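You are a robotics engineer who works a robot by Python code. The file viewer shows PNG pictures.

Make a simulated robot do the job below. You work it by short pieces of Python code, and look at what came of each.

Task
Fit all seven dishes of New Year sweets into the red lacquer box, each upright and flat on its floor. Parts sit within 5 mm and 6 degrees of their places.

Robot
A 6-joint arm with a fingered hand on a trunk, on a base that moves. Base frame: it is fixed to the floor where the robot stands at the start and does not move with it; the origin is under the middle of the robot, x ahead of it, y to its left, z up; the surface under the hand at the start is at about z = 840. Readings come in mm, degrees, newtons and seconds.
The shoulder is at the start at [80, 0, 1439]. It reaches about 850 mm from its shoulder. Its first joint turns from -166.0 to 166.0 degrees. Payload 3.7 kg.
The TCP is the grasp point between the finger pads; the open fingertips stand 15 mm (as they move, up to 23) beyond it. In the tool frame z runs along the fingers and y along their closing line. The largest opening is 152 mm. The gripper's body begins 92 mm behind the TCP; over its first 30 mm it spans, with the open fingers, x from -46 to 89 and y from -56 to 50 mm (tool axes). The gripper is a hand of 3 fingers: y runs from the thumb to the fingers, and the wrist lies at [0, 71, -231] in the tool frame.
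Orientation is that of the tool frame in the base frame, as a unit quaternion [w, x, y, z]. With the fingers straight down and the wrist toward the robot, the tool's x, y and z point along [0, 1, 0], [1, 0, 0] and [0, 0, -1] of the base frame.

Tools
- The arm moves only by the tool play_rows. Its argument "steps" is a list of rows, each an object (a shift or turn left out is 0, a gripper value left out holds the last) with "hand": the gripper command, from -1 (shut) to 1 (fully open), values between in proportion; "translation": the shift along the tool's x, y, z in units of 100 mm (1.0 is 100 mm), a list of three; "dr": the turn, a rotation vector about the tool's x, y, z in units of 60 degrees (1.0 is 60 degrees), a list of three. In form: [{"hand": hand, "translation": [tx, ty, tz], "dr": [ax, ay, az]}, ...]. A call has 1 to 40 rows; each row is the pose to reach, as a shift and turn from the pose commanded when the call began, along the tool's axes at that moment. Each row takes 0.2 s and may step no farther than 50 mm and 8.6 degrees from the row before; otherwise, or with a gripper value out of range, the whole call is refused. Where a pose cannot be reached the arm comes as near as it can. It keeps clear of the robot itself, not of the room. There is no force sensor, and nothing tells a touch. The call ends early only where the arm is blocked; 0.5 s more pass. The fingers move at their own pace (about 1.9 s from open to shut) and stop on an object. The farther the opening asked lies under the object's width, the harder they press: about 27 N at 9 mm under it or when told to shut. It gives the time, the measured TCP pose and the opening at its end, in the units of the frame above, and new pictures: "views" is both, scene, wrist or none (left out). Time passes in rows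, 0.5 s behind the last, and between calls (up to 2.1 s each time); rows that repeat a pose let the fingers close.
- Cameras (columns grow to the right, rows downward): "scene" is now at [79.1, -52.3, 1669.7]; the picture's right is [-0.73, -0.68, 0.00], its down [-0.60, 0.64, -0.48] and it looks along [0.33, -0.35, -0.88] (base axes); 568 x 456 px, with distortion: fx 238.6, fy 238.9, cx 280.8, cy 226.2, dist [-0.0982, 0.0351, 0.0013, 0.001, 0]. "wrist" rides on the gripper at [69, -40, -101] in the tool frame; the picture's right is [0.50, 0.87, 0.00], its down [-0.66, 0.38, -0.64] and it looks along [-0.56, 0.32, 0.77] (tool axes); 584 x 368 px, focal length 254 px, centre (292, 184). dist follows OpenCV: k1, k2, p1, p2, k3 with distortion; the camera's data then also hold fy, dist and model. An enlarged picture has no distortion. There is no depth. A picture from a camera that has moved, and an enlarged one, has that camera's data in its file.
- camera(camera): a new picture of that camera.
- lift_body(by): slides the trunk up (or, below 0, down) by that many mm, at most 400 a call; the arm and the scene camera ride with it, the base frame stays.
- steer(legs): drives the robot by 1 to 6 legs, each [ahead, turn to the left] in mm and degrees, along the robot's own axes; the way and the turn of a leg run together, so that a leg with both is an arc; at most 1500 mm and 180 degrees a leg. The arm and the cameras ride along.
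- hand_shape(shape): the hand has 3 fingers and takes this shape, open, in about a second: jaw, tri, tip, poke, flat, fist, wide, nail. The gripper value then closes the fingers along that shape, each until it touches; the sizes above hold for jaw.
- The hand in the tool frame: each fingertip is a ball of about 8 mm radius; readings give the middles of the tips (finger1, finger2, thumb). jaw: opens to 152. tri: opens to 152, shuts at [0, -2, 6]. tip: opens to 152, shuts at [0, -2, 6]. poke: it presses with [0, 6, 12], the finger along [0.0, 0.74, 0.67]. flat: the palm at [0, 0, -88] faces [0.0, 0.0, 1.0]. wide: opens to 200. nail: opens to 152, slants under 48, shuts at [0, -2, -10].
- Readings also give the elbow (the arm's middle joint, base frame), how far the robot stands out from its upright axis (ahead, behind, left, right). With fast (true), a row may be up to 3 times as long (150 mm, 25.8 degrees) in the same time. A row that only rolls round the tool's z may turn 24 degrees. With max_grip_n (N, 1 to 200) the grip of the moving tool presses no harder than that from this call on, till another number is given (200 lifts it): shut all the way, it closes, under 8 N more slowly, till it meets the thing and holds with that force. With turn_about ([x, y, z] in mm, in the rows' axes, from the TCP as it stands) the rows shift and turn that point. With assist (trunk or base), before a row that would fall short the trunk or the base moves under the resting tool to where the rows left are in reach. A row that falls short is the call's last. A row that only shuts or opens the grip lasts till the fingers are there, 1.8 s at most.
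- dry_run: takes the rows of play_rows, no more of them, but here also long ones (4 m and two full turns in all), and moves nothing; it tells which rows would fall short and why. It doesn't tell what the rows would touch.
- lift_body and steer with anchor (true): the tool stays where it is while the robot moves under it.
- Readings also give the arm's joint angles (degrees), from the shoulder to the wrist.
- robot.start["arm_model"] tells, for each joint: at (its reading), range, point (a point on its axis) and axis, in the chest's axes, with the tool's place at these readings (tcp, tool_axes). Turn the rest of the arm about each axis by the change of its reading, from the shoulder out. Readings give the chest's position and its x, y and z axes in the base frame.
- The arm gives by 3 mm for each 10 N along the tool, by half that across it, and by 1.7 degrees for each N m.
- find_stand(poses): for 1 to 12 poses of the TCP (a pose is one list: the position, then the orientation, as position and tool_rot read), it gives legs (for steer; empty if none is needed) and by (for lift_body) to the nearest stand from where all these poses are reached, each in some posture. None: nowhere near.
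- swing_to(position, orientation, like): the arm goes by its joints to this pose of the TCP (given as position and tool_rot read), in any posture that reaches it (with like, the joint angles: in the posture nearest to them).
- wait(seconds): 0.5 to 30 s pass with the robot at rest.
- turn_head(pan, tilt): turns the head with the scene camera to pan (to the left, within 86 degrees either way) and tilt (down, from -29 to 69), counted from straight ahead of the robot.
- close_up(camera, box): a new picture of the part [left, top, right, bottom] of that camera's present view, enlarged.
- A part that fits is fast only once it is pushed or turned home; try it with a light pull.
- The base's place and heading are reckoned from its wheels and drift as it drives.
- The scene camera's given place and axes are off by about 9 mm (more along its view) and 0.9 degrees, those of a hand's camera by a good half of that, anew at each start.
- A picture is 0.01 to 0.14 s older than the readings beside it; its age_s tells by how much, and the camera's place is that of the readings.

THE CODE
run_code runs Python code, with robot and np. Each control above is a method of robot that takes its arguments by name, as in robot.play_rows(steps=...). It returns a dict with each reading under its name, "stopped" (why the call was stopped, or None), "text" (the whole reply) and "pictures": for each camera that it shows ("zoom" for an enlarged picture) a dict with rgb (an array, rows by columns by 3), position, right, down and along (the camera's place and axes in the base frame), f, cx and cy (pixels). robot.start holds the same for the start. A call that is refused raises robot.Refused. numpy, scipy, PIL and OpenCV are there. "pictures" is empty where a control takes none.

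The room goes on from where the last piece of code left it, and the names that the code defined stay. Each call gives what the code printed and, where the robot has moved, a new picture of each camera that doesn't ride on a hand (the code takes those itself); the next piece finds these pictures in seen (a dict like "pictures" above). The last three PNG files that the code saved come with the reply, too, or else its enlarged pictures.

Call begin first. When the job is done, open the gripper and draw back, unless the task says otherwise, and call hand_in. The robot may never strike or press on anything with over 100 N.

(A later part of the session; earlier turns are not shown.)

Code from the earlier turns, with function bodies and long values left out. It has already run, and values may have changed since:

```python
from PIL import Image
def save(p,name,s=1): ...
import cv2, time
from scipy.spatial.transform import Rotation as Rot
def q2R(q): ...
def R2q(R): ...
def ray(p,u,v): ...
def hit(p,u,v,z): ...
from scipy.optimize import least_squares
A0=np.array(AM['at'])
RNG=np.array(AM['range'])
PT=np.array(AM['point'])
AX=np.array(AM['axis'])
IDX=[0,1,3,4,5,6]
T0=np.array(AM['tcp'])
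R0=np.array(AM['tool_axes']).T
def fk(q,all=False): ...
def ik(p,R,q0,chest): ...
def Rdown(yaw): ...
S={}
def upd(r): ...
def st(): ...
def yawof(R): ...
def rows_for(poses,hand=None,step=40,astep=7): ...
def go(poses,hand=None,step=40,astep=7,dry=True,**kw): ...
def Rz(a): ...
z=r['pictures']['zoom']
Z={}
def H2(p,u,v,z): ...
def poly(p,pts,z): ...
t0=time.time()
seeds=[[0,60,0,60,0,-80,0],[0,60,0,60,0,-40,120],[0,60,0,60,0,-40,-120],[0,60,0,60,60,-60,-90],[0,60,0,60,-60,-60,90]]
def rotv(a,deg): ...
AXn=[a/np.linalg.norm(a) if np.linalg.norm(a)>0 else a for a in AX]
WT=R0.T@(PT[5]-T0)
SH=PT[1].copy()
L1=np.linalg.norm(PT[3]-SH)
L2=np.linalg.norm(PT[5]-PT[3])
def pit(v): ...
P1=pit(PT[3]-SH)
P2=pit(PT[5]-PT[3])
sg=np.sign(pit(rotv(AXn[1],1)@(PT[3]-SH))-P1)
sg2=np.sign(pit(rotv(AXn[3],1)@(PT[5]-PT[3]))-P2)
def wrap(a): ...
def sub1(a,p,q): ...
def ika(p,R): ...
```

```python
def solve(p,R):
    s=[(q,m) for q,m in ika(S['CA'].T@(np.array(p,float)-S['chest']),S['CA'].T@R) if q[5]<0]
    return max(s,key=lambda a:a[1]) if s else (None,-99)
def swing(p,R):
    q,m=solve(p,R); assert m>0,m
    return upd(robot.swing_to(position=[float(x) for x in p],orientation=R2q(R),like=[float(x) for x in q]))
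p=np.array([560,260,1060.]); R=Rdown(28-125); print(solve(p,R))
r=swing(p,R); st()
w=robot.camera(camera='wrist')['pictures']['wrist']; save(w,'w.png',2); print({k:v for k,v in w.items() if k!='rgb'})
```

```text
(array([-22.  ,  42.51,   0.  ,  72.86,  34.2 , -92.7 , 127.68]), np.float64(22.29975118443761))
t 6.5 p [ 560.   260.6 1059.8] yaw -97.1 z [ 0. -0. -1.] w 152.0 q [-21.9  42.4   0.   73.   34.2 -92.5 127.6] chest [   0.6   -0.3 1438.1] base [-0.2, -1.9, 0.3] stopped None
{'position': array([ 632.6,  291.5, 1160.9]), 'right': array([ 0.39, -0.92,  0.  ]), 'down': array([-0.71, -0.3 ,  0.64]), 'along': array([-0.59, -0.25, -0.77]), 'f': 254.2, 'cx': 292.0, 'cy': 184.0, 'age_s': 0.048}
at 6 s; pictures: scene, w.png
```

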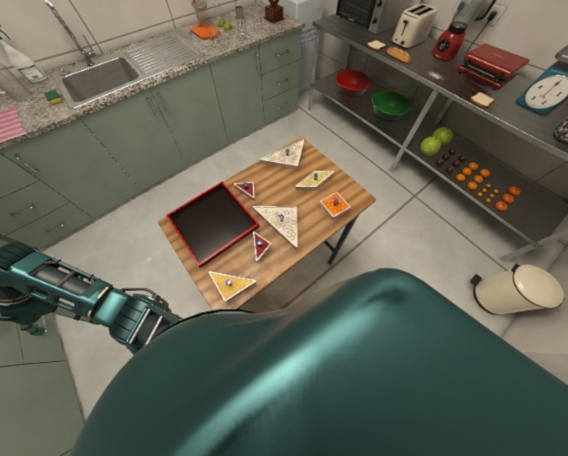

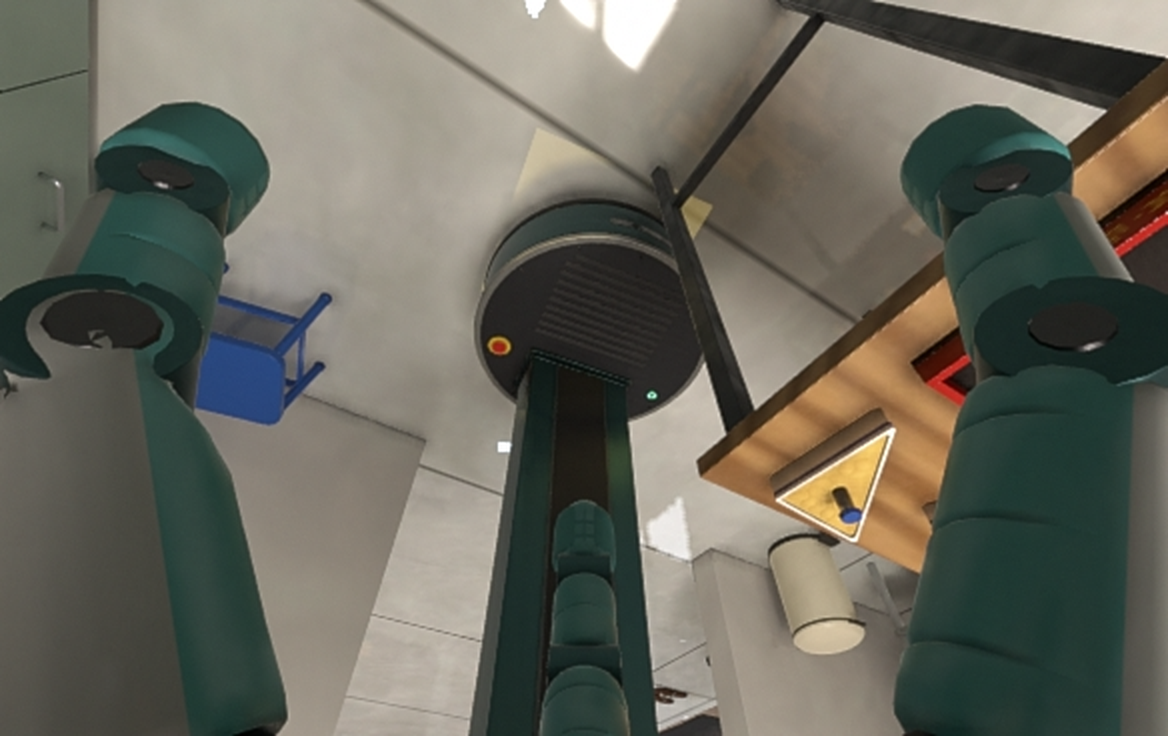

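```python
print('near-left foot',H2(w,659,172,0),'top',H2(w,738,425,815),'far-left',H2(w,785,2,0))
print('corner',H2(w,701,476,840))
print('near-right foot',H2(z,856,694,0),'top',H2(z,970,490,815), 'bar',H2(z,840,597,150))
for zz in (250,300,350): print(zz,[H2(w,u,v,zz)[:2] for u,v in [(474,320),(590,234),(706,360),(520,256),(660,252),(534,352),(627,384)]])
print([H2(w,u,v,30)[:2] for u,v in [(484,275),(590,198),(520,222),(660,215)]])
r=robot.close_up(camera='wrist',box=[200,50,400,250]); save(r['pictures']['zoom'],'z.png',2)
```

```text
near-left foot [335.99 -18.34   0.  ] top [358.86  11.86 815.  ] far-left [702.3  -85.72   0.  ]
corner [302.38  24.55 840.  ]
near-right foot [ 228.89 -737.49    0.  ] top [ 202.47 -644.    815.  ] bar [ 335.68 -789.96  150.  ]
250 [array([-34.5 , 266.56]), array([245.21, 114.27]), array([  64.91, -254.67]), array([149.06, 222.95]), array([264.07, -27.03]), array([-67.03, 118.03]), array([ -72.36, -119.45])]
300 [array([  2.12, 267.93]), array([266.48, 124.  ]), array([  96.07, -224.69]), array([175.61, 226.71]), array([284.3 ,  -9.55]), array([-28.63, 127.56]), array([-33.67, -96.89])]
350 [array([ 38.74, 269.3 ]), array([287.74, 133.73]), array([ 127.23, -194.71]), array([202.15, 230.48]), array([304.53,   7.93]), array([  9.77, 137.08]), array([  5.03, -74.33])]
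[array([-52.88, 273.12]), array([231.51, 105.96]), array([115.45, 233.92]), array([257.85, -59.2 ])]
at 6 s; pictures: z.png
```

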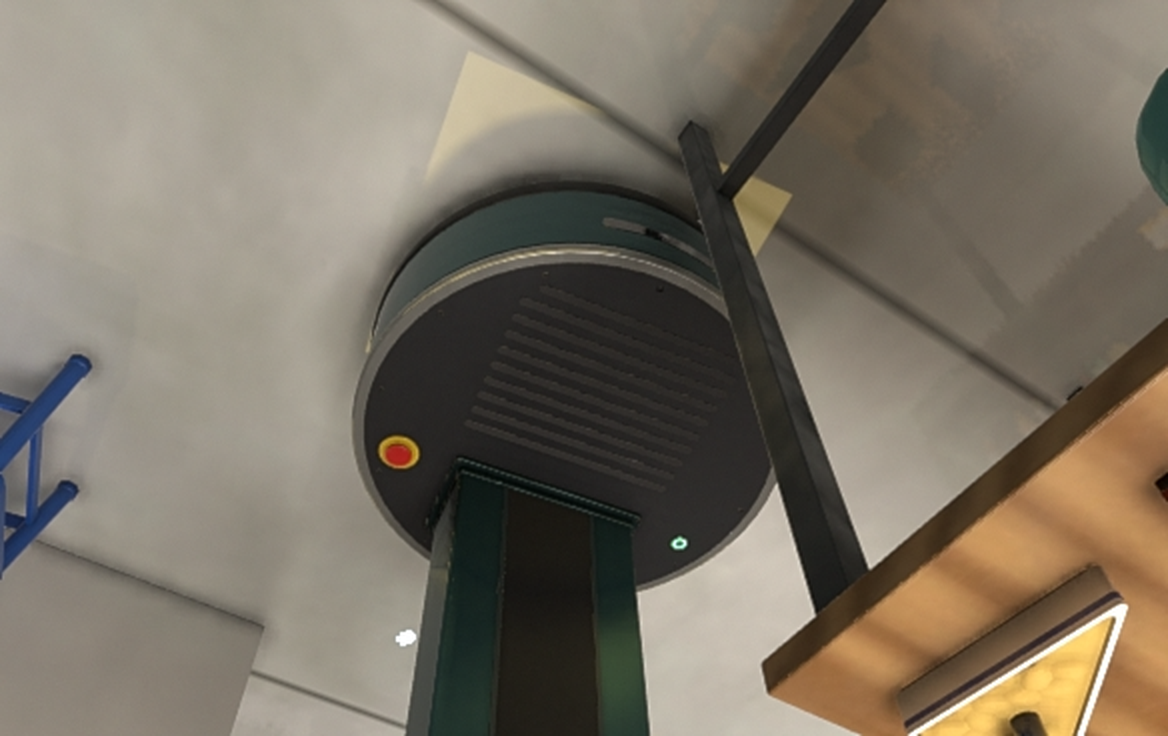

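```python
sc=seen['scene']
print('shelf foot',hit(sc,393,168,0),hit(sc,308,110,0),'shelf top',hit(sc,436,92,900),hit(sc,560,148,900),'bin',hit(sc,478,290,0))
print(S['r']['text'])
```

```text
shelf foot [  365.34 -1914.67     0.  ] [ 1512.42 -2024.94    -0.  ] shelf top [  323.62 -1631.26   900.  ] [ -322.39 -1613.9    900.  ] bin [ -705.16 -1324.29     0.  ]
time_s: 6.5
position: [560.0, 260.6, 1059.8]
tool_rot: [0.0, 0.998, -0.062, 0.001]
gripper_width: 152.0
shape: jaw
fingertips: [[72.7, 42.2, 6.2], [-73.8, 41.7, 6.1], [0.3, -84.3, 4.7]]
joint angles: [-21.9, 42.4, 0.0, 73.0, 34.2, -92.5, 127.6]
elbow: [317.7, 97.7, 1211.5]
trunk travel left (down, up): [-799.0, 41.0]
robot x, y, heading: [-0.2, -1.9, 0.3]
stands out: [660.0, 268.0, 354.0, 304.0]
chest position: [0.6, -0.3, 1438.1]
chest axes: [[1.0, 0.0, -0.0001], [0.0, 1.0, -0.0001], [0.0001, 0.0001, 1.0]]
head pan, tilt: [-46.8, 61.1]
at 6 s; pictures: none, as the robot has not moved
```

```python
r=upd(robot.steer(legs=[[0,-86],[345,0],[0,78]])); st()
r=upd(robot.turn_head(pan=0,tilt=62)); print(r['text'])
```

```text
t 16.0 p [ 612.6 -172.8 1060. ] yaw -105.5 z [ 0. -0. -1.] w 152.0 q [-21.9  42.5   0.   72.9  34.3 -92.6 127.5] chest [  21.2 -346.1 1437.4] base [20.3, -348.9, -8.6] stopped None
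time_s: 17.5
position: [612.5, -172.8, 1059.9]
tool_rot: [0.0, 0.991, -0.135, 0.001]
gripper_width: 152.0
shape: jaw
fingertips: [[72.7, 42.2, 6.2], [-73.8, 41.7, 6.1], [0.3, -84.3, 4.7]]
joint angles: [-21.9, 42.5, 0.0, 72.9, 34.3, -92.6, 127.5]
elbow: [346.7, -299.0, 1209.0]
trunk travel left (down, up): [-799.0, 41.0]
robot x, y, heading: [20.2, -348.9, -8.6]
stands out: [660.0, 268.0, 354.0, 304.0]
chest position: [21.2, -345.7, 1437.4]
chest axes: [[0.9889, -0.1483, -0.0001], [0.1483, 0.9889, -0.0001], [0.0001, 0.0001, 1.0]]
head pan, tilt: [0.0, 62.1]
at 18 s; pictures: scene
```

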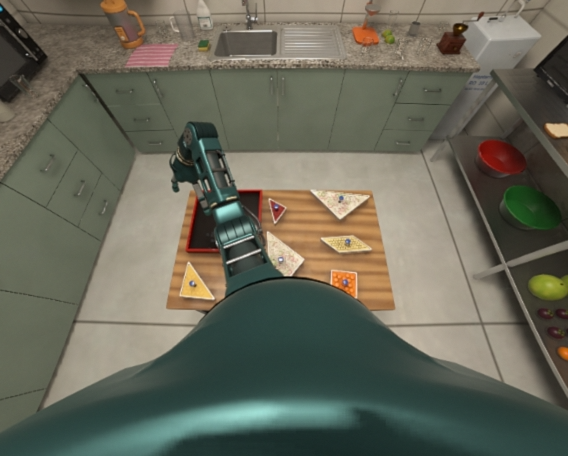

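```python
def shot(k=2,region=None):
    W,Hh=584,368; img=np.zeros((Hh*k,W*k,3),np.uint8); meta=[]
    for j in range(k):
        for i in range(k):
            if region is not None and (i,j) not in region: continue
            b=[W*i/k,Hh*j/k,W*(i+1)/k,Hh*(j+1)/k]
            r=robot.close_up(camera='wrist',box=b); p=r['pictures']['zoom']
            meta.append((p['rgb'].shape,p['f'],p['cx']+W*i,p['cy']+Hh*j))
            img[Hh*j:Hh*(j+1),W*i:W*(i+1)]=p['rgb']
    return dict(rgb=img,f=p['f'],cx=292.*k,cy=184.*k,position=np.array(p['position']),right=np.array(p['right']),down=np.array(p['down']),along=np.array(p['along']),meta=meta,tp=S['p'].copy(),tR=S['R'].copy(),q=S['q'].copy(),chest=S['chest'].copy(),k=k,w=S['w'])
t0=time.time(); a=shot(2); print(time.time()-t0,a['meta']); save(a,'w.png')
with np.printoptions(precision=4):
    print(S['R'].T@(a['position']-S['p']), S['R'].T@np.c_[a['right'],a['down'],a['along']])
    w0=robot.camera(camera='wrist'); print(w0.keys(), w0['pictures']['wrist']['position'],w0['pictures']['wrist']['right'])
```

```text
3.670846939086914 [((368, 584, 3), 508.5, 584.0, 368.0), ((368, 584, 3), 508.5, 584.0, 368.0), ((368, 584, 3), 508.5, 584.0, 368.0), ((368, 584, 3), 508.5, 584.0, 368.0)]
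[  69.3313  -41.1159 -102.3517] [[ 0.5017 -0.6616 -0.5573]
 [ 0.865   0.3832  0.3238]
 [-0.0007 -0.6444  0.7646]]
dict_keys(['stopped', 'text', 'taken', 'pictures']) [ 690.1 -151.7 1162.4] [ 0.252  -0.9677  0.0015]
at 18 s; pictures: w.png
```

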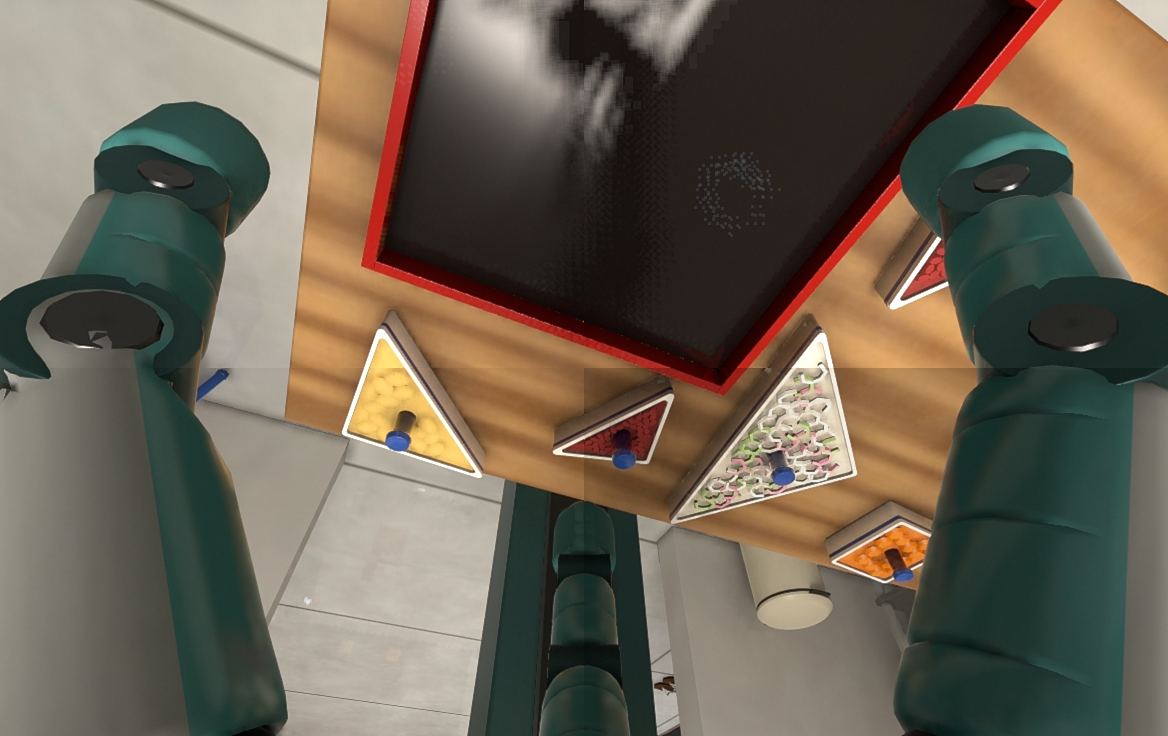

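```python
def shoulder(): return S['chest']+S['CA']@SH
def azim(p): d=np.array(p)[:2]-shoulder()[:2]; return np.degrees(np.arctan2(d[1],d[0]))
def relyaw(): return wrap(yawof(S['R'])-azim(S['p']))
def tilted(yaw,tx=0,ty=0): return Rdown(yaw)@Rot.from_rotvec(np.radians([tx,ty,0])).as_matrix()
def pathcheck(poses,n=8):
    pa,Ra=S['p'],S['R']; ms=[]; qa=S['q']; jump=0
    for pb,Rb in poses:
        rv=Rot.from_matrix(Ra.T@Rb).as_rotvec()
        for k in range(1,n+1):
            q,m=solve(pa+(np.array(pb)-pa)*k/n,Ra@Rot.from_rotvec(rv*k/n).as_matrix()); ms.append(m)
            if q is not None: jump=max(jump,np.abs(q-qa).max()); qa=q
        pa,Ra=np.array(pb,float),Rb
    return min(ms),jump
V=[a]
plan=[((560,-210,1000),-150,0,0),((500,-230,990),-110,0,0),((540,-330,980),-160,0,0),((560,-450,980),-140,0,0),((560,-600,980),-175,0,0),((440,-600,970),-160,0,0),((460,-400,970),-130,0,0),((440,-180,970),-110,0,0),((540,-220,1020),-135,15,20),((540,-260,1020),-135,-12,-15)]
for p,y,tx,ty in plan:
    print(p,y,wrap(y-azim(p)),solve(p,tilted(y,tx,ty)))
```

```text
(560, -210, 1000) -150 -167.7705632609747 (array([-24.22,  23.22,   0.  ,  95.05,   9.31, -79.3 , 167.2 ]), np.float64(4.798154259024329))
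(500, -230, 990) -110 -127.67041245017182 (array([-17.73,  17.39,   0.  , 102.14,  34.35, -96.  , 130.21]), np.float64(18.998342067543916))
(540, -330, 980) -160 -163.55901504602258 (array([ -9.01,  15.66,   0.  , 102.45,  12.6 , -80.02, 162.59]), np.float64(9.409897157872138))
(560, -450, 980) -140 -128.6065502680079 (array([ 10.28,  24.53,   0.  ,  88.29,  33.36, -89.44, 127.96]), np.float64(25.561636468132463))
(560, -600, 980) -175 -147.17600341557565 (array([ 24.06,  30.34,   0.  ,  78.21,  23.82, -76.17, 143.45]), np.float64(28.548147078147622))
(440, -600, 970) -160 -124.46624280934988 (array([ 35.79,  16.48,   0.  ,  98.91,  35.53, -94.41, 125.27]), np.float64(20.593559215050064))
(460, -400, 970) -130 -123.23923409594425 (array([  8.59,   8.12,   0.  , 110.86,  36.82, -98.78, 125.37]), np.float64(16.220468021240094))
(440, -180, 970) -110 -137.56430861302007 (array([-27.88,   9.01,   0.  , 109.68,  29.8 , -90.57, 137.28]), np.float64(24.42510297510637))
(540, -220, 1020) -135 -152.34538880374504 (array([-27.21,   6.45,   0.  , 115.54,   9.87, -64.86, 146.6 ]), np.float64(25.40003907620212))
(540, -260, 1020) -135 -147.48255708021912 (array([-13.25,  33.49,   0.  ,  81.83,  28.35, -99.55, 153.76]), np.float64(15.451688890096548))
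at 18 s; pictures: none, as the robot has not moved
```

```python
def settle(t=0.6): return upd(robot.wait(seconds=t))
for p,y,tx,ty in plan:
    ps=[(np.array(p,float),tilted(y,tx,ty))]
    m,j=pathcheck(ps); assert m>2 and j<30,(m,j)
    go(ps,step=35,astep=6); settle(); V.append(shot(2))
    print(S['p']-p,np.degrees(Rot.from_matrix(S['R']@ps[0][1].T).as_rotvec()),S['chest'],S['R'].T@(V[-1]['position']-S['p']))
def sheet(vs,name,cols=3,s=0.5):
    ims=[cv2.resize(v['rgb'] if isinstance(v,dict) else v,None,fx=s,fy=s,interpolation=cv2.INTER_AREA) for v in vs]
    while len(ims)%cols: ims.append(ims[0]*0)
    Image.fromarray(np.vstack([np.hstack(ims[i:i+cols]) for i in range(0,len(ims),cols)])).save(name)
sheet(V[1:],'sheet.png')
```

```text
[0.3 1.7 2.7] [ 0.26 -0.02  0.16] [  21.  -345.7 1437.4] [ 69.64 -39.14 -99.16]
[-0.7 -1.3 -2. ] [-0.09  0.13 -0.39] [  21.1 -345.9 1437.4] [  70.22  -39.16 -100.7 ]
[ 1.3 -0.8  0.8] [-0.25  0.04  0.36] [  21.1 -345.8 1437.4] [ 69.32 -40.66 -99.52]
[-0.2  0.7 -1.5] [ 0.26  0.01 -0.31] [  19.3 -346.4 1438.3] [  69.88  -39.97 -101.34]
[-0.1 -0.6  0.9] [-0.32 -0.01  0.27] [  19.4 -346.4 1438.3] [  67.79  -39.47 -101.83]
[-1.6  1.3 -0.1] [ 0.03 -0.16  0.2 ] [  19.5 -346.5 1438.3] [ 71.81 -38.34 -99.86]
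[ 3.7 -4.4 -0.1] [ 0.    0.   -0.24] [  21.6 -346.9 1438.5] [ 68.13 -41.02 -99.9 ]
[0.9 3.3 3.5] [ 0.43 -0.19 -0.28] [  21.6 -346.8 1438.5] [  69.91  -40.29 -100.13]
[-1.5  0.6 -2. ] [-0.07  0.47  0.19] [  21.6 -346.6 1438.5] [  69.36  -40.98 -101.49]
[ 1.7  0.5 -0.8] [-0.02 -0.27  0.19] [  21.6 -346.9 1438. ] [  68.16  -40.75 -101.22]
at 42 s; pictures: scene, sheet.png
```

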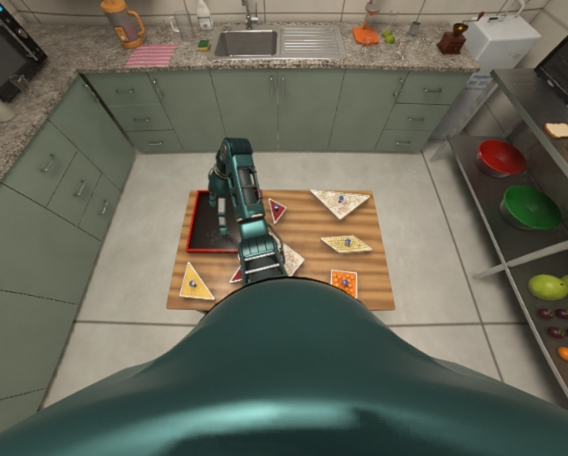

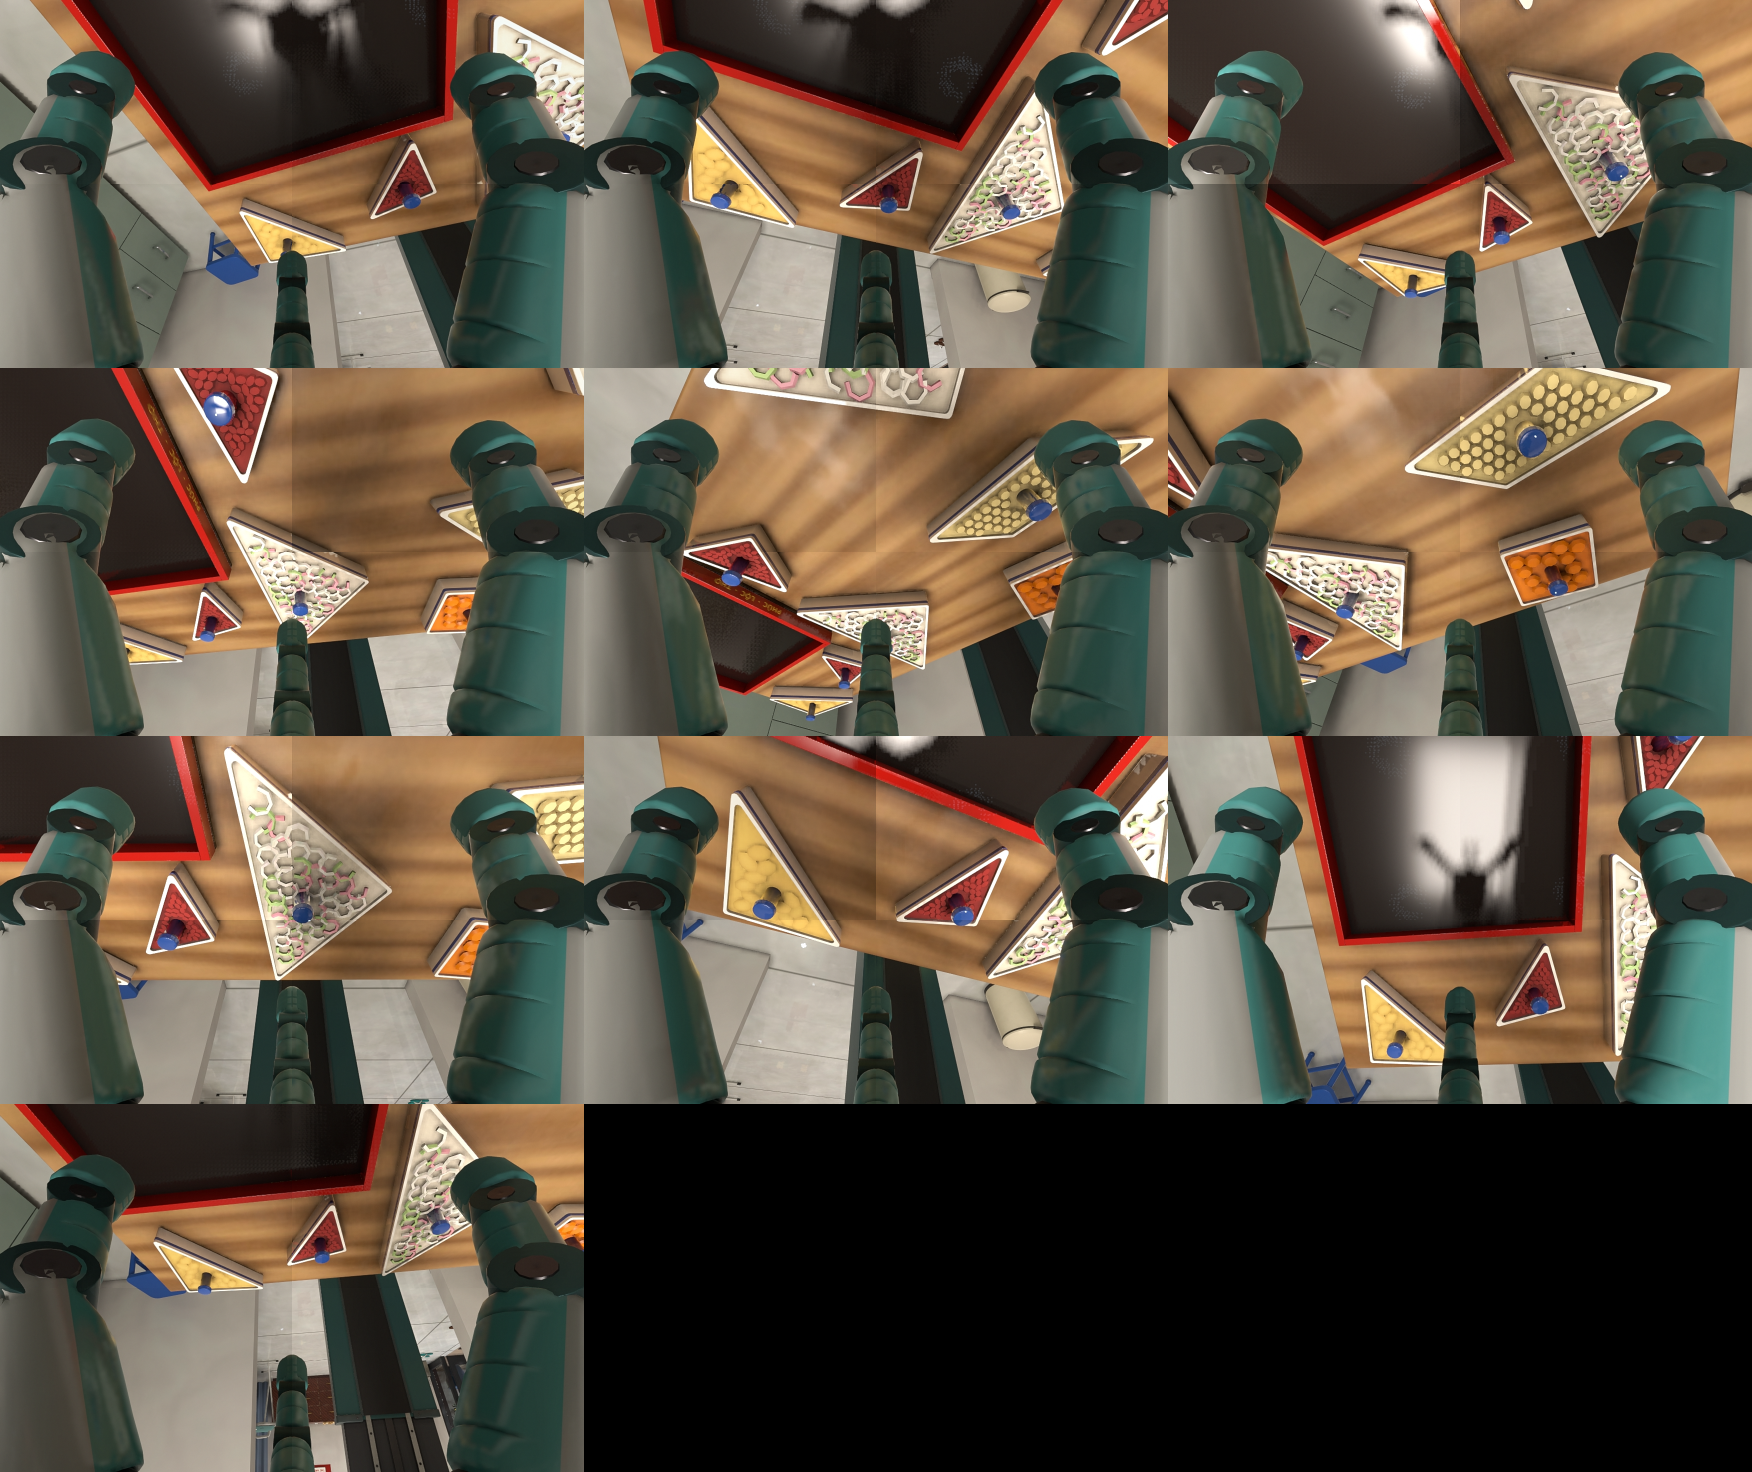

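```python
def camR(v): return np.c_[v['right'],v['down'],v['along']]
def orth(M): u,s,vt=np.linalg.svd(M); return u@vt
RC=orth(np.mean([v['tR'].T@camR(v) for v in V],0)); TC=np.mean([v['tR'].T@(v['position']-v['tp']) for v in V],0)
with np.printoptions(precision=4): print(RC,TC)
def pictool(v):
    R=orth(camR(v))@RC.T; return v['position']-R@TC,R
cp,cR=pictool(V[0])
for i,(p,y,tx,ty) in enumerate(plan):
    pv=V[i]; t=pv['tR'].T@(np.array(p)-pv['tp']); dR=pv['tR'].T@tilted(y,tx,ty)
    cp=cp+cR@t; cR=cR@dR
    v=V[i+1]; pp,pR=pictool(v)
    fp,fR=fk(v['q']); fp=v['chest']+S['CA']@fp; fR=S['CA']@fR
    print('read-cmd',v['tp']-cp,np.degrees(Rot.from_matrix(v['tR']@cR.T).as_rotvec()),'pic-cmd',pp-cp,np.degrees(Rot.from_matrix(pR@cR.T).as_rotvec()),'fk-cmd',fp-cp)
```

```text
[[ 0.4998 -0.663  -0.5573]
 [ 0.8661  0.3825  0.3218]
 [-0.0002 -0.6435  0.7654]] [  69.4126  -40.0801 -100.6818]
read-cmd [0.16 1.09 0.84] [ 0.3  -0.08  0.03] pic-cmd [-0.6   0.34 -0.68] [ 0.25 -0.04  0.03] fk-cmd [ 0.43  1.29 -2.57]
read-cmd [-0.51 -0.18 -1.36] [ 0.21  0.05 -0.36] pic-cmd [ 0.03 -1.19 -1.43] [ 0.32  0.   -0.31] fk-cmd [-0.05  0.15 -3.25]
read-cmd [ 0.16 -1.21 -0.96] [-0.04  0.09  0.  ] pic-cmd [ 0.59 -0.72 -1.97] [0.09 0.12 0.03] fk-cmd [ 0.95  0.28 -3.54]
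read-cmd [-0.04 -0.51 -2.4 ] [ 0.21  0.1  -0.31] pic-cmd [ 0.29 -0.81 -1.79] [ 0.23  0.06 -0.39] fk-cmd [-1.52  0.23 -2.23]
read-cmd [-0.94 -1.12 -2.06] [-0.11  0.08 -0.04] pic-cmd [-1.49  0.58 -0.94] [-0.03 -0.05 -0.01] fk-cmd [-2.83 -0.24 -1.85]
read-cmd [-2.56  0.25 -1.99] [-0.08 -0.08  0.16] pic-cmd [-3.31 -2.67 -2.89] [-0.18 -0.06  0.07] fk-cmd [-4.39 -1.02 -3.35]
read-cmd [ 0.58 -4.09 -2.35] [-0.08 -0.08 -0.08] pic-cmd [ 0.17 -2.35 -3.08] [ 0.06 -0.06 -0.04] fk-cmd [ 0.86 -1.94 -2.9 ]
read-cmd [ 1.78 -0.76  0.8 ] [ 0.35 -0.27 -0.36] pic-cmd [ 2.16 -0.95  0.4 ] [ 0.17 -0.19 -0.42] fk-cmd [ 2.76 -0.71 -0.33]
read-cmd [-0.21 -1.06 -1.  ] [ 0.28  0.2  -0.17] pic-cmd [ 0.25 -0.76 -0.16] [ 0.08  0.09 -0.17] fk-cmd [ 0.2  -0.77 -1.77]
read-cmd [ 1.38 -0.58 -2.  ] [ 0.26 -0.07  0.02] pic-cmd [ 1.21  0.83 -1.35] [ 0.21 -0.08 -0.05] fk-cmd [ 1.73  0.06 -2.42]
at 42 s; pictures: none, as the robot has not moved
```

```python
go([(np.array([420,-230,955.]),Rdown(-125))],step=35,astep=6); settle(); V.append(shot(2)); save(V[-1],'w.png')
a=shot(4,region=[(1,0),(2,0),(1,1),(2,1),(1,2),(2,2)]); Image.fromarray(a['rgb'][:368*3,584:584*3]).save('z.png')
```

```text
at 44 s; pictures: scene, w.png, z.png
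```

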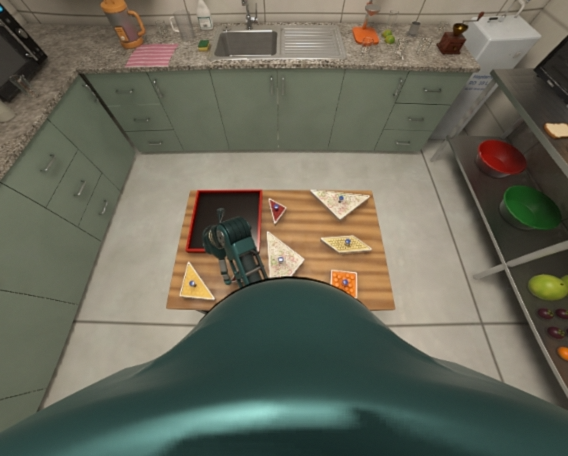

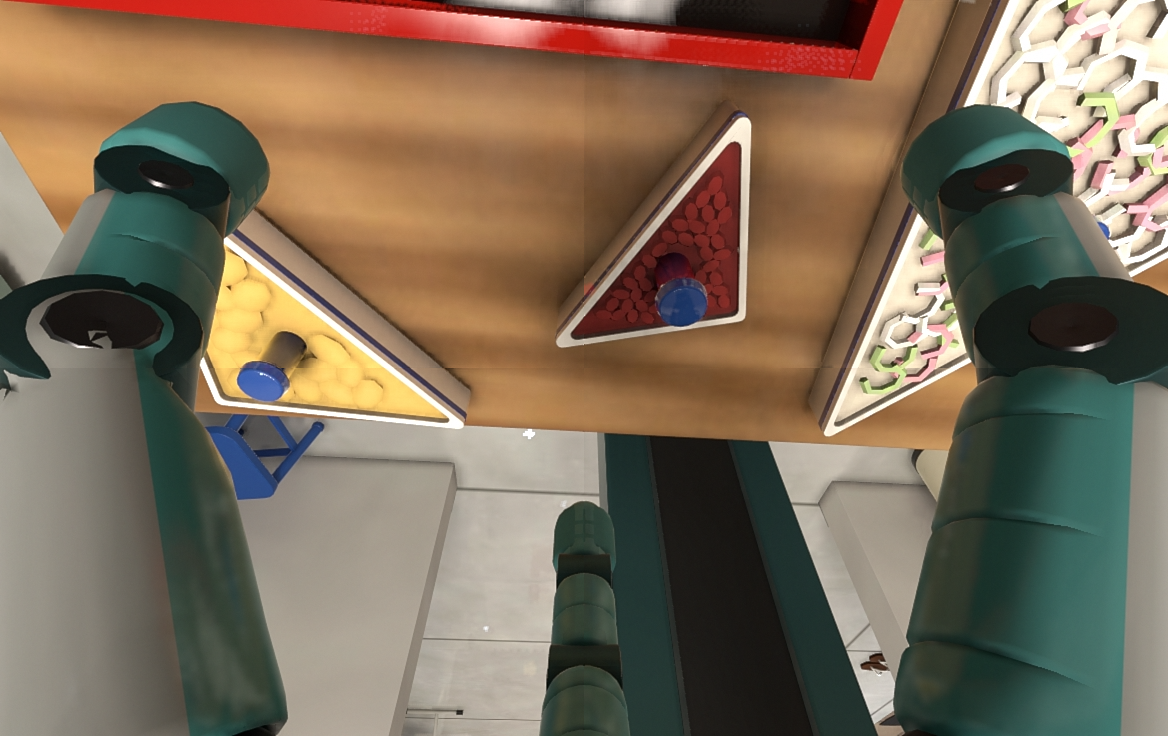

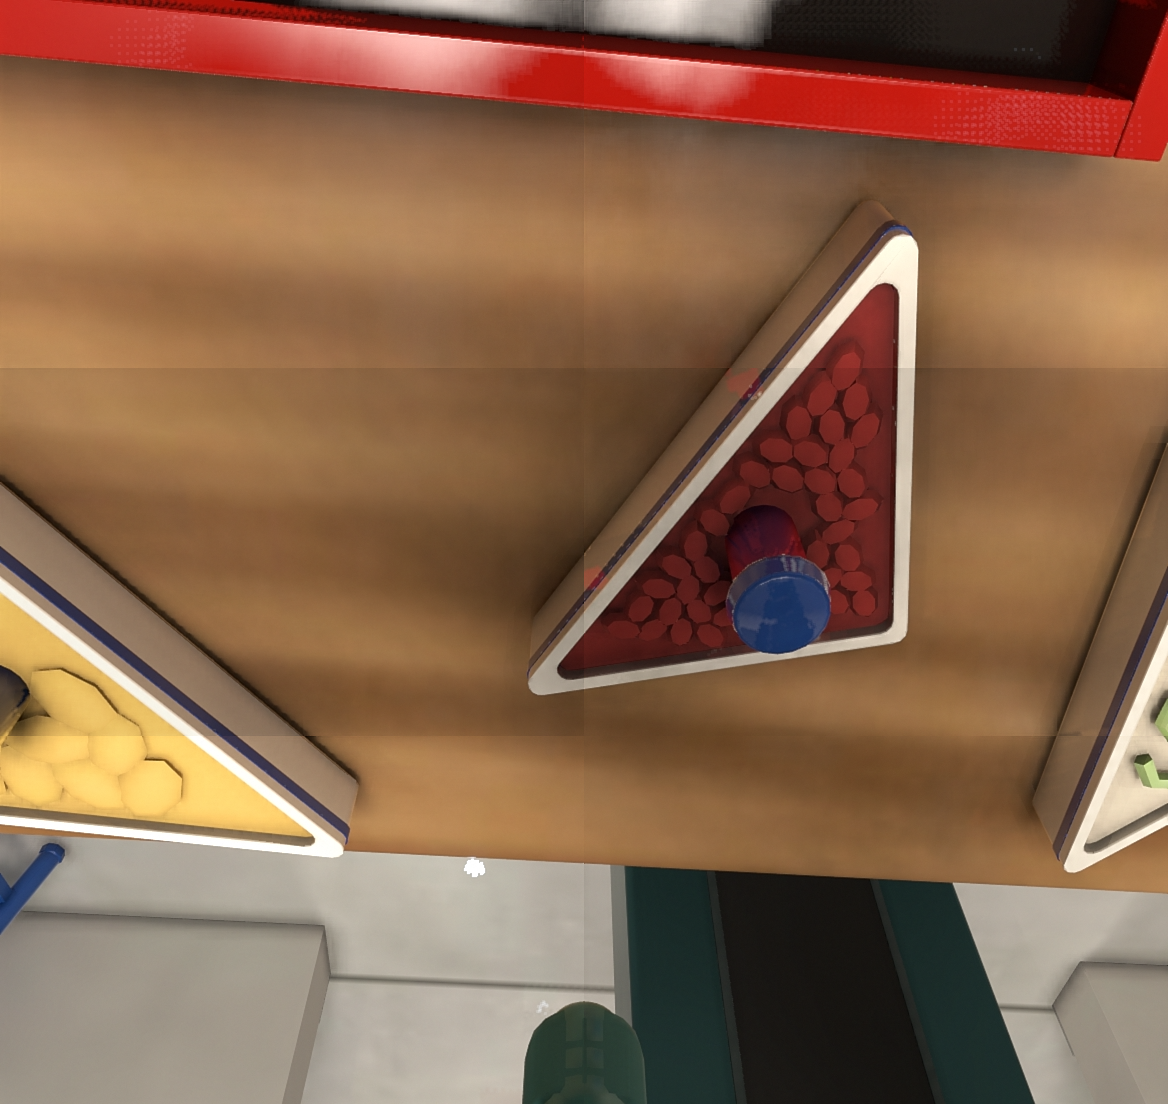

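```python
def viewtool(v):
    pp,pR=pictool(v); return (pp+v['tp'])/2, orth(pR+v['tR'])
def rv2R(r): return Rot.from_rotvec(np.radians(r)).as_matrix()
HE=dict(t=TC.copy(),R=RC.copy(),fs=1.0,k1=0.0)
def camof(v,he=None,d=np.zeros(6)):
    he=he or HE
    if '_t' not in v: v['_t']=viewtool(v)
    p,R=v['_t']; R=rv2R(d[3:])@R; p=p+d[:3]
    return dict(o=p+R@he['t'],R=R@he['R'],f=v['f']*he['fs'],cx=v['cx']-0.5,cy=v['cy']-0.5,k1=he['k1'])
def proj(c,P):
    X=(np.atleast_2d(P)-c['o'])@c['R']; zz=np.maximum(X[:,2:3],1e-3); x=X[:,:2]/zz
    x=x*(1+c['k1']*np.minimum((x*x).sum(1,keepdims=True),4))
    return x*c['f']+[c['cx'],c['cy']]
def back(c,uv,zz):
    x=(np.atleast_2d(uv)-[c['cx'],c['cy']])/c['f']; x0=x.copy()
    if c['k1']:
        for _ in range(4): x=x0/(1+c['k1']*(x*x).sum(1,keepdims=True))
    d=np.c_[x,np.ones(len(x))]@c['R'].T; return c['o']+d*((zz-c['o'][2])/d[:,2:3])
def caps(v):
    im=v['rgb'].astype(int); m=((im[...,2]>im[...,0]+25)&(im[...,2]>im[...,1]+18)).astype(np.uint8)
    m=cv2.morphologyEx(m,cv2.MORPH_CLOSE,np.ones((3,3),np.uint8))
    out=[]
    for c in cv2.findContours(m,cv2.RETR_EXTERNAL,cv2.CHAIN_APPROX_NONE)[0]:
        h=cv2.convexHull(c); A=cv2.contourArea(h)
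        if A<100 or A<0.75*cv2.arcLength(h,True)**2/(4*np.pi): continue
        M=cv2.moments(h); out.append((M['m10']/M['m00'],M['m01']/M['m00'],A))
    return out
K0=dict(L1=(401.3,-400.1),L2=(624,-677),M=(355,-92),S1=(384.5,-265.6),S2=(616.4,-412.3),P=(436,-650.7),Q=(292.2,-603.2))
obs=[]
for i,v in enumerate(V):
    c=camof(v)
    for u,vv,A in caps(v):
        P=back(c,[u,vv],890)[0]; n=min(K0,key=lambda n:np.linalg.norm(P[:2]-K0[n])); d=P[:2]-K0[n]
        if np.linalg.norm(d)<60:
            X=(P-c['o'])@c['R']; dia=2*np.sqrt(A/np.pi)/c['f']*X[2]*np.sqrt(X[2]/np.linalg.norm(X))
            print(i,n,d,round(dia,1)); obs.append((i,n,u,vv,dia))
```

```text
0 Q [-16.73  -7.42] 13.7
0 L1 [-5.89 -4.16] 15.4
0 S1 [-2.38 -1.17] 15.0
0 M [3.69 6.13] 16.1
1 S1 [-2.55 -0.87] 16.1
1 L1 [ -5.54 -12.85] 4.8
2 L1 [-3.61 -3.82] 16.4
2 S1 [-0.14 -0.35] 16.0
2 M [6.3  7.61] 16.7
3 S1 [-1.51  1.44] 16.6
3 L1 [-5.72 -3.07] 16.8
4 S1 [0.48 4.09] 15.5
4 L1 [-4.19  0.77] 16.6
4 S2 [ 1.84 -6.23] 18.5
5 M [ 4.16 20.29] 14.0
5 S1 [-0.74 10.07] 15.0
5 S2 [ 2.47 -1.66] 16.7
5 P [-12.59  -3.24] 16.7
6 S1 [-1.11  6.06] 10.3
6 L1 [-1.96  5.32] 16.1
6 Q [-13.43   1.4 ] 15.8
6 P [-9.93 -3.9 ] 17.7
7 S1 [2.2  2.21] 17.0
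7 L1 [-3.63 -1.32] 16.1
8 S1 [ 1.75 -2.48] 17.3
8 M [7.07 6.19] 17.2
9 M [4.53 6.69] 16.8
9 S1 [-1.02 -1.16] 17.5
10 M [7.5  6.76] 15.6
10 S1 [2.06 0.17] 16.4
10 L1 [-2.21 -2.55] 15.8
11 M [-34.87  31.58] 40.7
11 M [9.06 8.06] 16.9
11 S1 [ 2.56 -0.27] 17.1
at 44 s; pictures: none, as the robot has not moved
```

```python
obs=[o for o in obs if 13<o[4]<19.5]
names=['L1','M','S1','S2','P','Q']
def unpack(x):
    he=dict(t=TC+x[:3],R=RC@rv2R(x[3:6]),fs=1.0,k1=0.0); zc=x[6]
    K={n:x[7+2*i:9+2*i] for i,n in enumerate(names)}; D=x[19:].reshape(-1,6); return he,zc,K,D
def res(x):
    he,zc,K,D=unpack(x); r=[]
    cs=[camof(v,he,D[i]) for i,v in enumerate(V)]
    for i,n,u,vv,_ in obs: r+=list((proj(cs[i],np.r_[K[n],zc])[0]-[u,vv])/0.7)
    return np.r_[r,x[:3]/4,x[3:6]/0.5,(D/[.7,.7,.7,.1,.1,.1]).ravel()]
x0=np.r_[np.zeros(6),890,np.concatenate([K0[n] for n in names]),np.zeros(6*len(V))]
s=least_squares(res,x0,loss='soft_l1'); he,zc,K,D=unpack(s.x); print(s.x[:7],K); print(D); print(np.abs(s.fun[:2*len(obs)]).mean())
print(np.sqrt(np.diag(np.linalg.inv(s.jac.T@s.jac)))[:9])
```

```text
[ -2.62   1.44   3.46   0.09   0.08  -0.14 891.15] {'L1': array([ 399.53, -400.66]), 'M': array([363.41, -88.56]), 'S1': array([ 387.02, -265.7 ]), 'S2': array([ 615.93, -418.63]), 'P': array([ 426.21, -652.82]), 'Q': array([ 283.26, -602.08])}
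[[ 0.26 -0.05 -0.28 -0.02 -0.04 -0.03]
 [ 0.4  -0.31 -0.45 -0.   -0.04  0.03]
 [ 0.07 -0.11  0.16 -0.02  0.   -0.01]
 [ 0.11  0.5  -0.29  0.02 -0.02 -0.02]
 [-0.    0.02  0.68  0.03  0.03  0.02]
 [-0.35 -0.3  -0.1  -0.03  0.02  0.  ]
 [ 0.05  0.03 -0.28 -0.   -0.01  0.02]
 [ 0.26  0.88  0.14  0.07  0.    0.02]
 [-0.26  0.14 -0.18 -0.02  0.   -0.03]
 [ 0.08  0.33 -0.01  0.01 -0.   -0.02]
 [-0.16 -0.28  0.49 -0.05  0.03 -0.02]
 [-0.55 -0.64  0.29  0.02  0.02  0.08]]
0.25232415903649985
[1.17 1.24 1.81 0.12 0.13 0.12 1.9  0.84 0.95]
at 44 s; pictures: none, as the robot has not moved
```

```python
HE=dict(he)
def cross_path(az,rel0,rel1,ztcp,tilt=10,d=591,n=None):
    sh=shoulder(); zw=ztcp+231; rw=np.sqrt(d*d-(sh[2]-zw)**2)
    u=np.array([np.cos(np.radians(az)),np.sin(np.radians(az)),0]); perp=np.array([u[1],-u[0],0])
    W=np.array([sh[0],sh[1],zw])+u*rw; out=[]
    for rel in np.linspace(rel0,rel1,n or int(abs(rel1-rel0)/6.5)+2):
        t=tilt*np.cos(np.radians(min(abs(rel),100)*0.9))**2
        R=rv2R(perp*t)@Rdown(az+rel); out.append((W-R@WT,R))
    return out
upd(robot.lift_body(by=38)); st()
cp_=cross_path(0,-110,110,995)
for p,R in cp_[::3]: q,m=solve(p,R); print(p,R[:,2],q,round(m,1))
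print(pathcheck(cp_[:1]))
```

```text
t 44.8 p [ 419.  -231.4  992.4] yaw -125.2 z [-0.   -0.01 -1.  ] w 152.0 q [-22.9   0.7   0.  116.8  24.6 -85.8 144.7] chest [  21.4 -347.  1474.8] base [20.2, -348.9, -8.6] stopped None
[ 660.62 -292.18  995.41] [ 0.  0. -1.] [ -8.53  47.61   0.    40.32  38.57 -75.67 104.25] 38.3
[ 638.03 -287.93  995.41] [ 0.  0. -1.] [ -8.53  47.61   0.    40.32  40.04 -87.86  88.97] 27.1
[ 621.32 -291.73  994.77] [ 0.03  0.   -1.  ] [ -8.53  47.61   0.    40.32  38.01 -98.83  72.85] 16.2
[ 611.8  -303.13  992.58] [ 0.08  0.   -1.  ] [  -8.53   47.61    0.     40.32   32.01 -107.71   54.96] 7.3
[ 607.86 -320.85  989.51] [ 0.13  0.   -0.99] [  -8.53   47.61    0.     40.32   22.12 -113.95   35.25] 1.0
[ 606.93 -342.87  987.14] [ 0.17  0.   -0.99] [  -8.53   47.61    0.     40.32    9.33 -117.29   14.29] -2.3
[ 606.89 -366.67  986.76] [ 0.17  0.   -0.99] [  -8.53   47.61    0.     40.32   -4.68 -117.76   -7.15] -2.8
[ 607.39 -389.57  988.57] [ 0.15  0.   -0.99] [  -8.53   47.61    0.     40.32  -18.08 -115.39  -28.36] -0.4
[ 610.07 -408.95  991.59] [ 0.1   0.   -0.99] [  -8.53   47.61    0.     40.32  -29.1  -110.11  -48.57] 4.9
[ 617.5  -422.62  994.22] [ 0.05  0.   -1.  ] [  -8.53   47.61    0.     40.32  -36.45 -102.06  -67.1 ] 12.9
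[ 631.74 -429.01  995.34] [ 0.01  0.   -1.  ] [ -8.53  47.61   0.    40.32 -39.76 -91.71 -83.76] 23.3
[ 653.08 -427.4   995.41] [ 0.  0. -1.] [ -8.53  47.61   0.    40.32 -39.42 -79.75 -99.11] 35.3
(np.float64(27.666958492351483), np.float64(18.075745172140813))
at 45 s; pictures: scene
```

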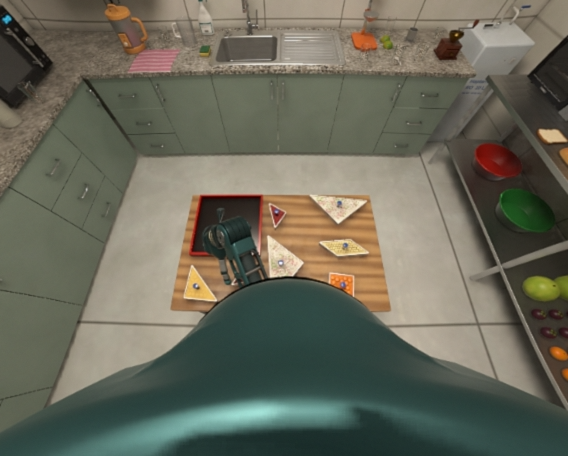

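```python
cp_=cross_path(0,-110,110,1000,tilt=13,d=600)
print(min(solve(p,R)[1] for p,R in cp_),min(p[2] for p,R in cp_))
go(cp_[:1],step=35,astep=6); settle(); V.append(shot(2))
rows=rows_for(cp_[1:],astep=8.4); print(len(rows)); print(robot.dry_run(steps=rows)['text'])
```

```text
4.222156529550716 990.407905456057
34
would fall short: row 28, 29, 30, 31, 32, 33, 34 (row 28: the arm is stretched; short by 5.0 mm and 345.0 degrees; another posture of the arm reaches the last pose; with assist the robot looks for a place from which the rows are in reach)
fingertips at the last pose, as now bent (base frame): [[589.0, -408.0, 997.0], [726.0, -358.0, 996.0], [700.0, -502.0, 996.0]]
at 48 s; pictures: scene, 119_zoom.png, 120_zoom.png, 121_zoom.png
```

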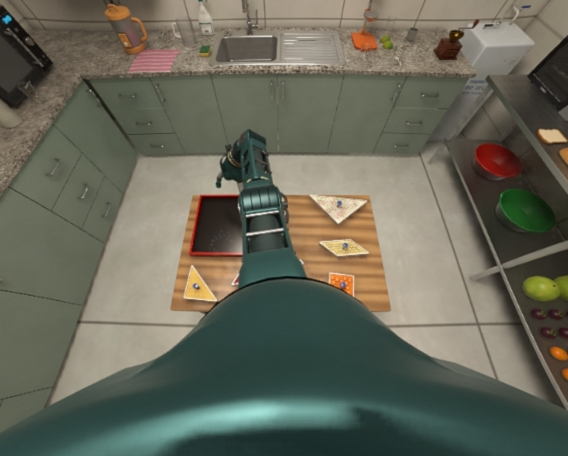

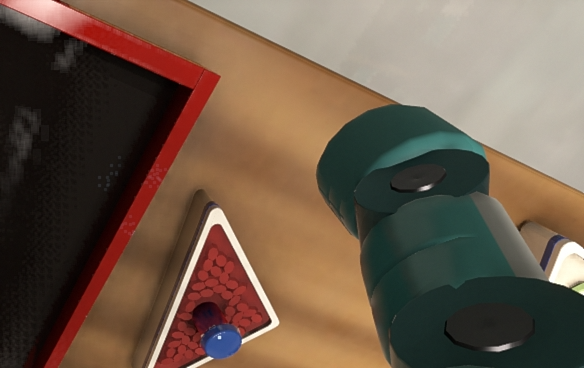

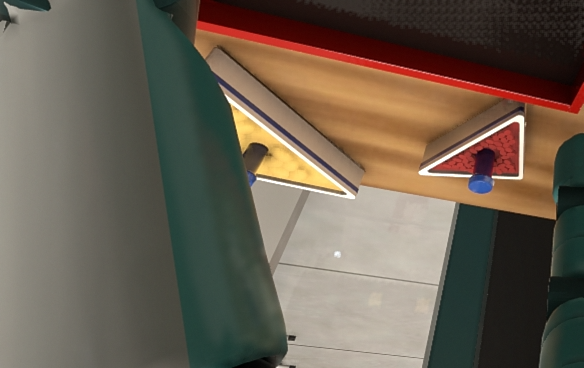

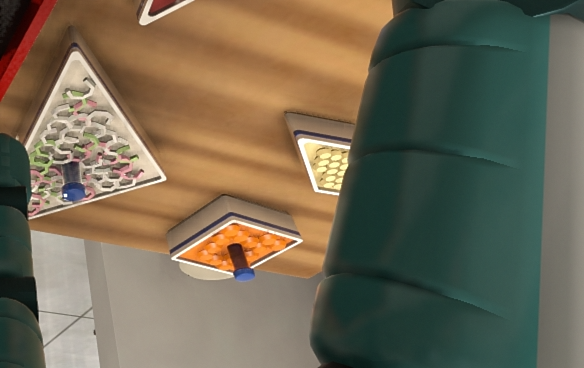

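```python
for a_,b_ in ((1,9),(9,18),(18,27),(27,35)):
    go(cp_[a_:b_],astep=8.4); settle(); V.append(shot(2)); st(); print(S['p']-cp_[b_-1][0])
plan2=[((600,-240,1000),140,0,0),((480,-330,990),135,0,0),((520,-560,990),110,0,0),((470,-640,985),95,0,0),((400,-480,985),125,0,0),((400,-180,980),155,0,0)]
for p,y,tx,ty in plan2: print(p,y,wrap(y-azim(p)),solve(p,tilted(y,tx,ty)))
sheet(V[-5:],'sheet.png')
```

```text
t 51.1 p [ 630.8 -296.3  999. ] yaw -58.5 z [ 0.08  0.01 -1.  ] w 152.0 q [  -8.7   53.2    0.    29.9   34.1 -100.2   58.1] chest [  21.2 -347.  1474.9] base [20.2, -348.9, -8.6] stopped None
[-0.14  2.25  0.91]
t 54.0 p [ 630.3 -359.3  992.4] yaw 0.1 z [ 0.23 -0.   -0.97] w 152.0 q [  -8.5   51.7    0.    33.2   -0.3 -111.8   -0.1] chest [  21.3 -347.  1474.9] base [20.2, -348.9, -8.6] stopped None
[-1.3  -0.59  1.99]
t 57.0 p [ 631.9 -418.1  998.1] yaw 58.4 z [ 0.09 -0.   -1.  ] w 152.0 q [ -8.6  52.9   0.   30.1 -33.8 -99.9 -57.5] chest [  21.2 -346.9 1474.9] base [20.2, -348.9, -8.6] stopped None
[0.87 0.71 0.01]
t 59.5 p [ 673.6 -424.3 1000.9] yaw 109.8 z [ 0.  0. -1.] w 152.0 q [  -8.5   52.8    0.    30.3  -39.5  -72.  -100.9] chest [  21.3 -347.  1474.9] base [20.2, -348.9, -8.6] stopped None
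[0.72 0.79 0.49]
(600, -240, 1000) 140 126.64164855816091 (array([ -28.75,   32.26,    0.  ,   70.95,  -34.27,  -82.19, -121.47]), np.float64(32.80519287265986))
(480, -330, 990) 135 130.68427036303734 (array([ -21.94,    8.73,    0.  ,  106.03,  -33.2 ,  -90.87, -129.32]), np.float64(24.12910651192739))
(520, -560, 990) 110 135.6313672123017 (array([  10.31,   21.64,    0.  ,   86.92,  -30.36,  -82.05, -131.79]), np.float64(32.94563118977544))
(470, -640, 985) 95 132.2750083131367 (array([  21.6 ,   21.9 ,    0.  ,   85.4 ,  -32.  ,  -82.81, -128.09]), np.float64(32.193025370588))
(400, -480, 985) 125 147.0458836365205 (array([   5.24,   -3.17,    0.  ,  119.22,  -25.2 ,  -84.4 , -143.49]), np.float64(27.775717193870918))
(400, -180, 980) 155 124.19720179110215 (array([ -50.04,    4.35,    0.  ,  109.42,  -36.24,  -94.26, -122.69]), np.float64(20.735263676801736))
at 60 s; pictures: scene, sheet.png
```

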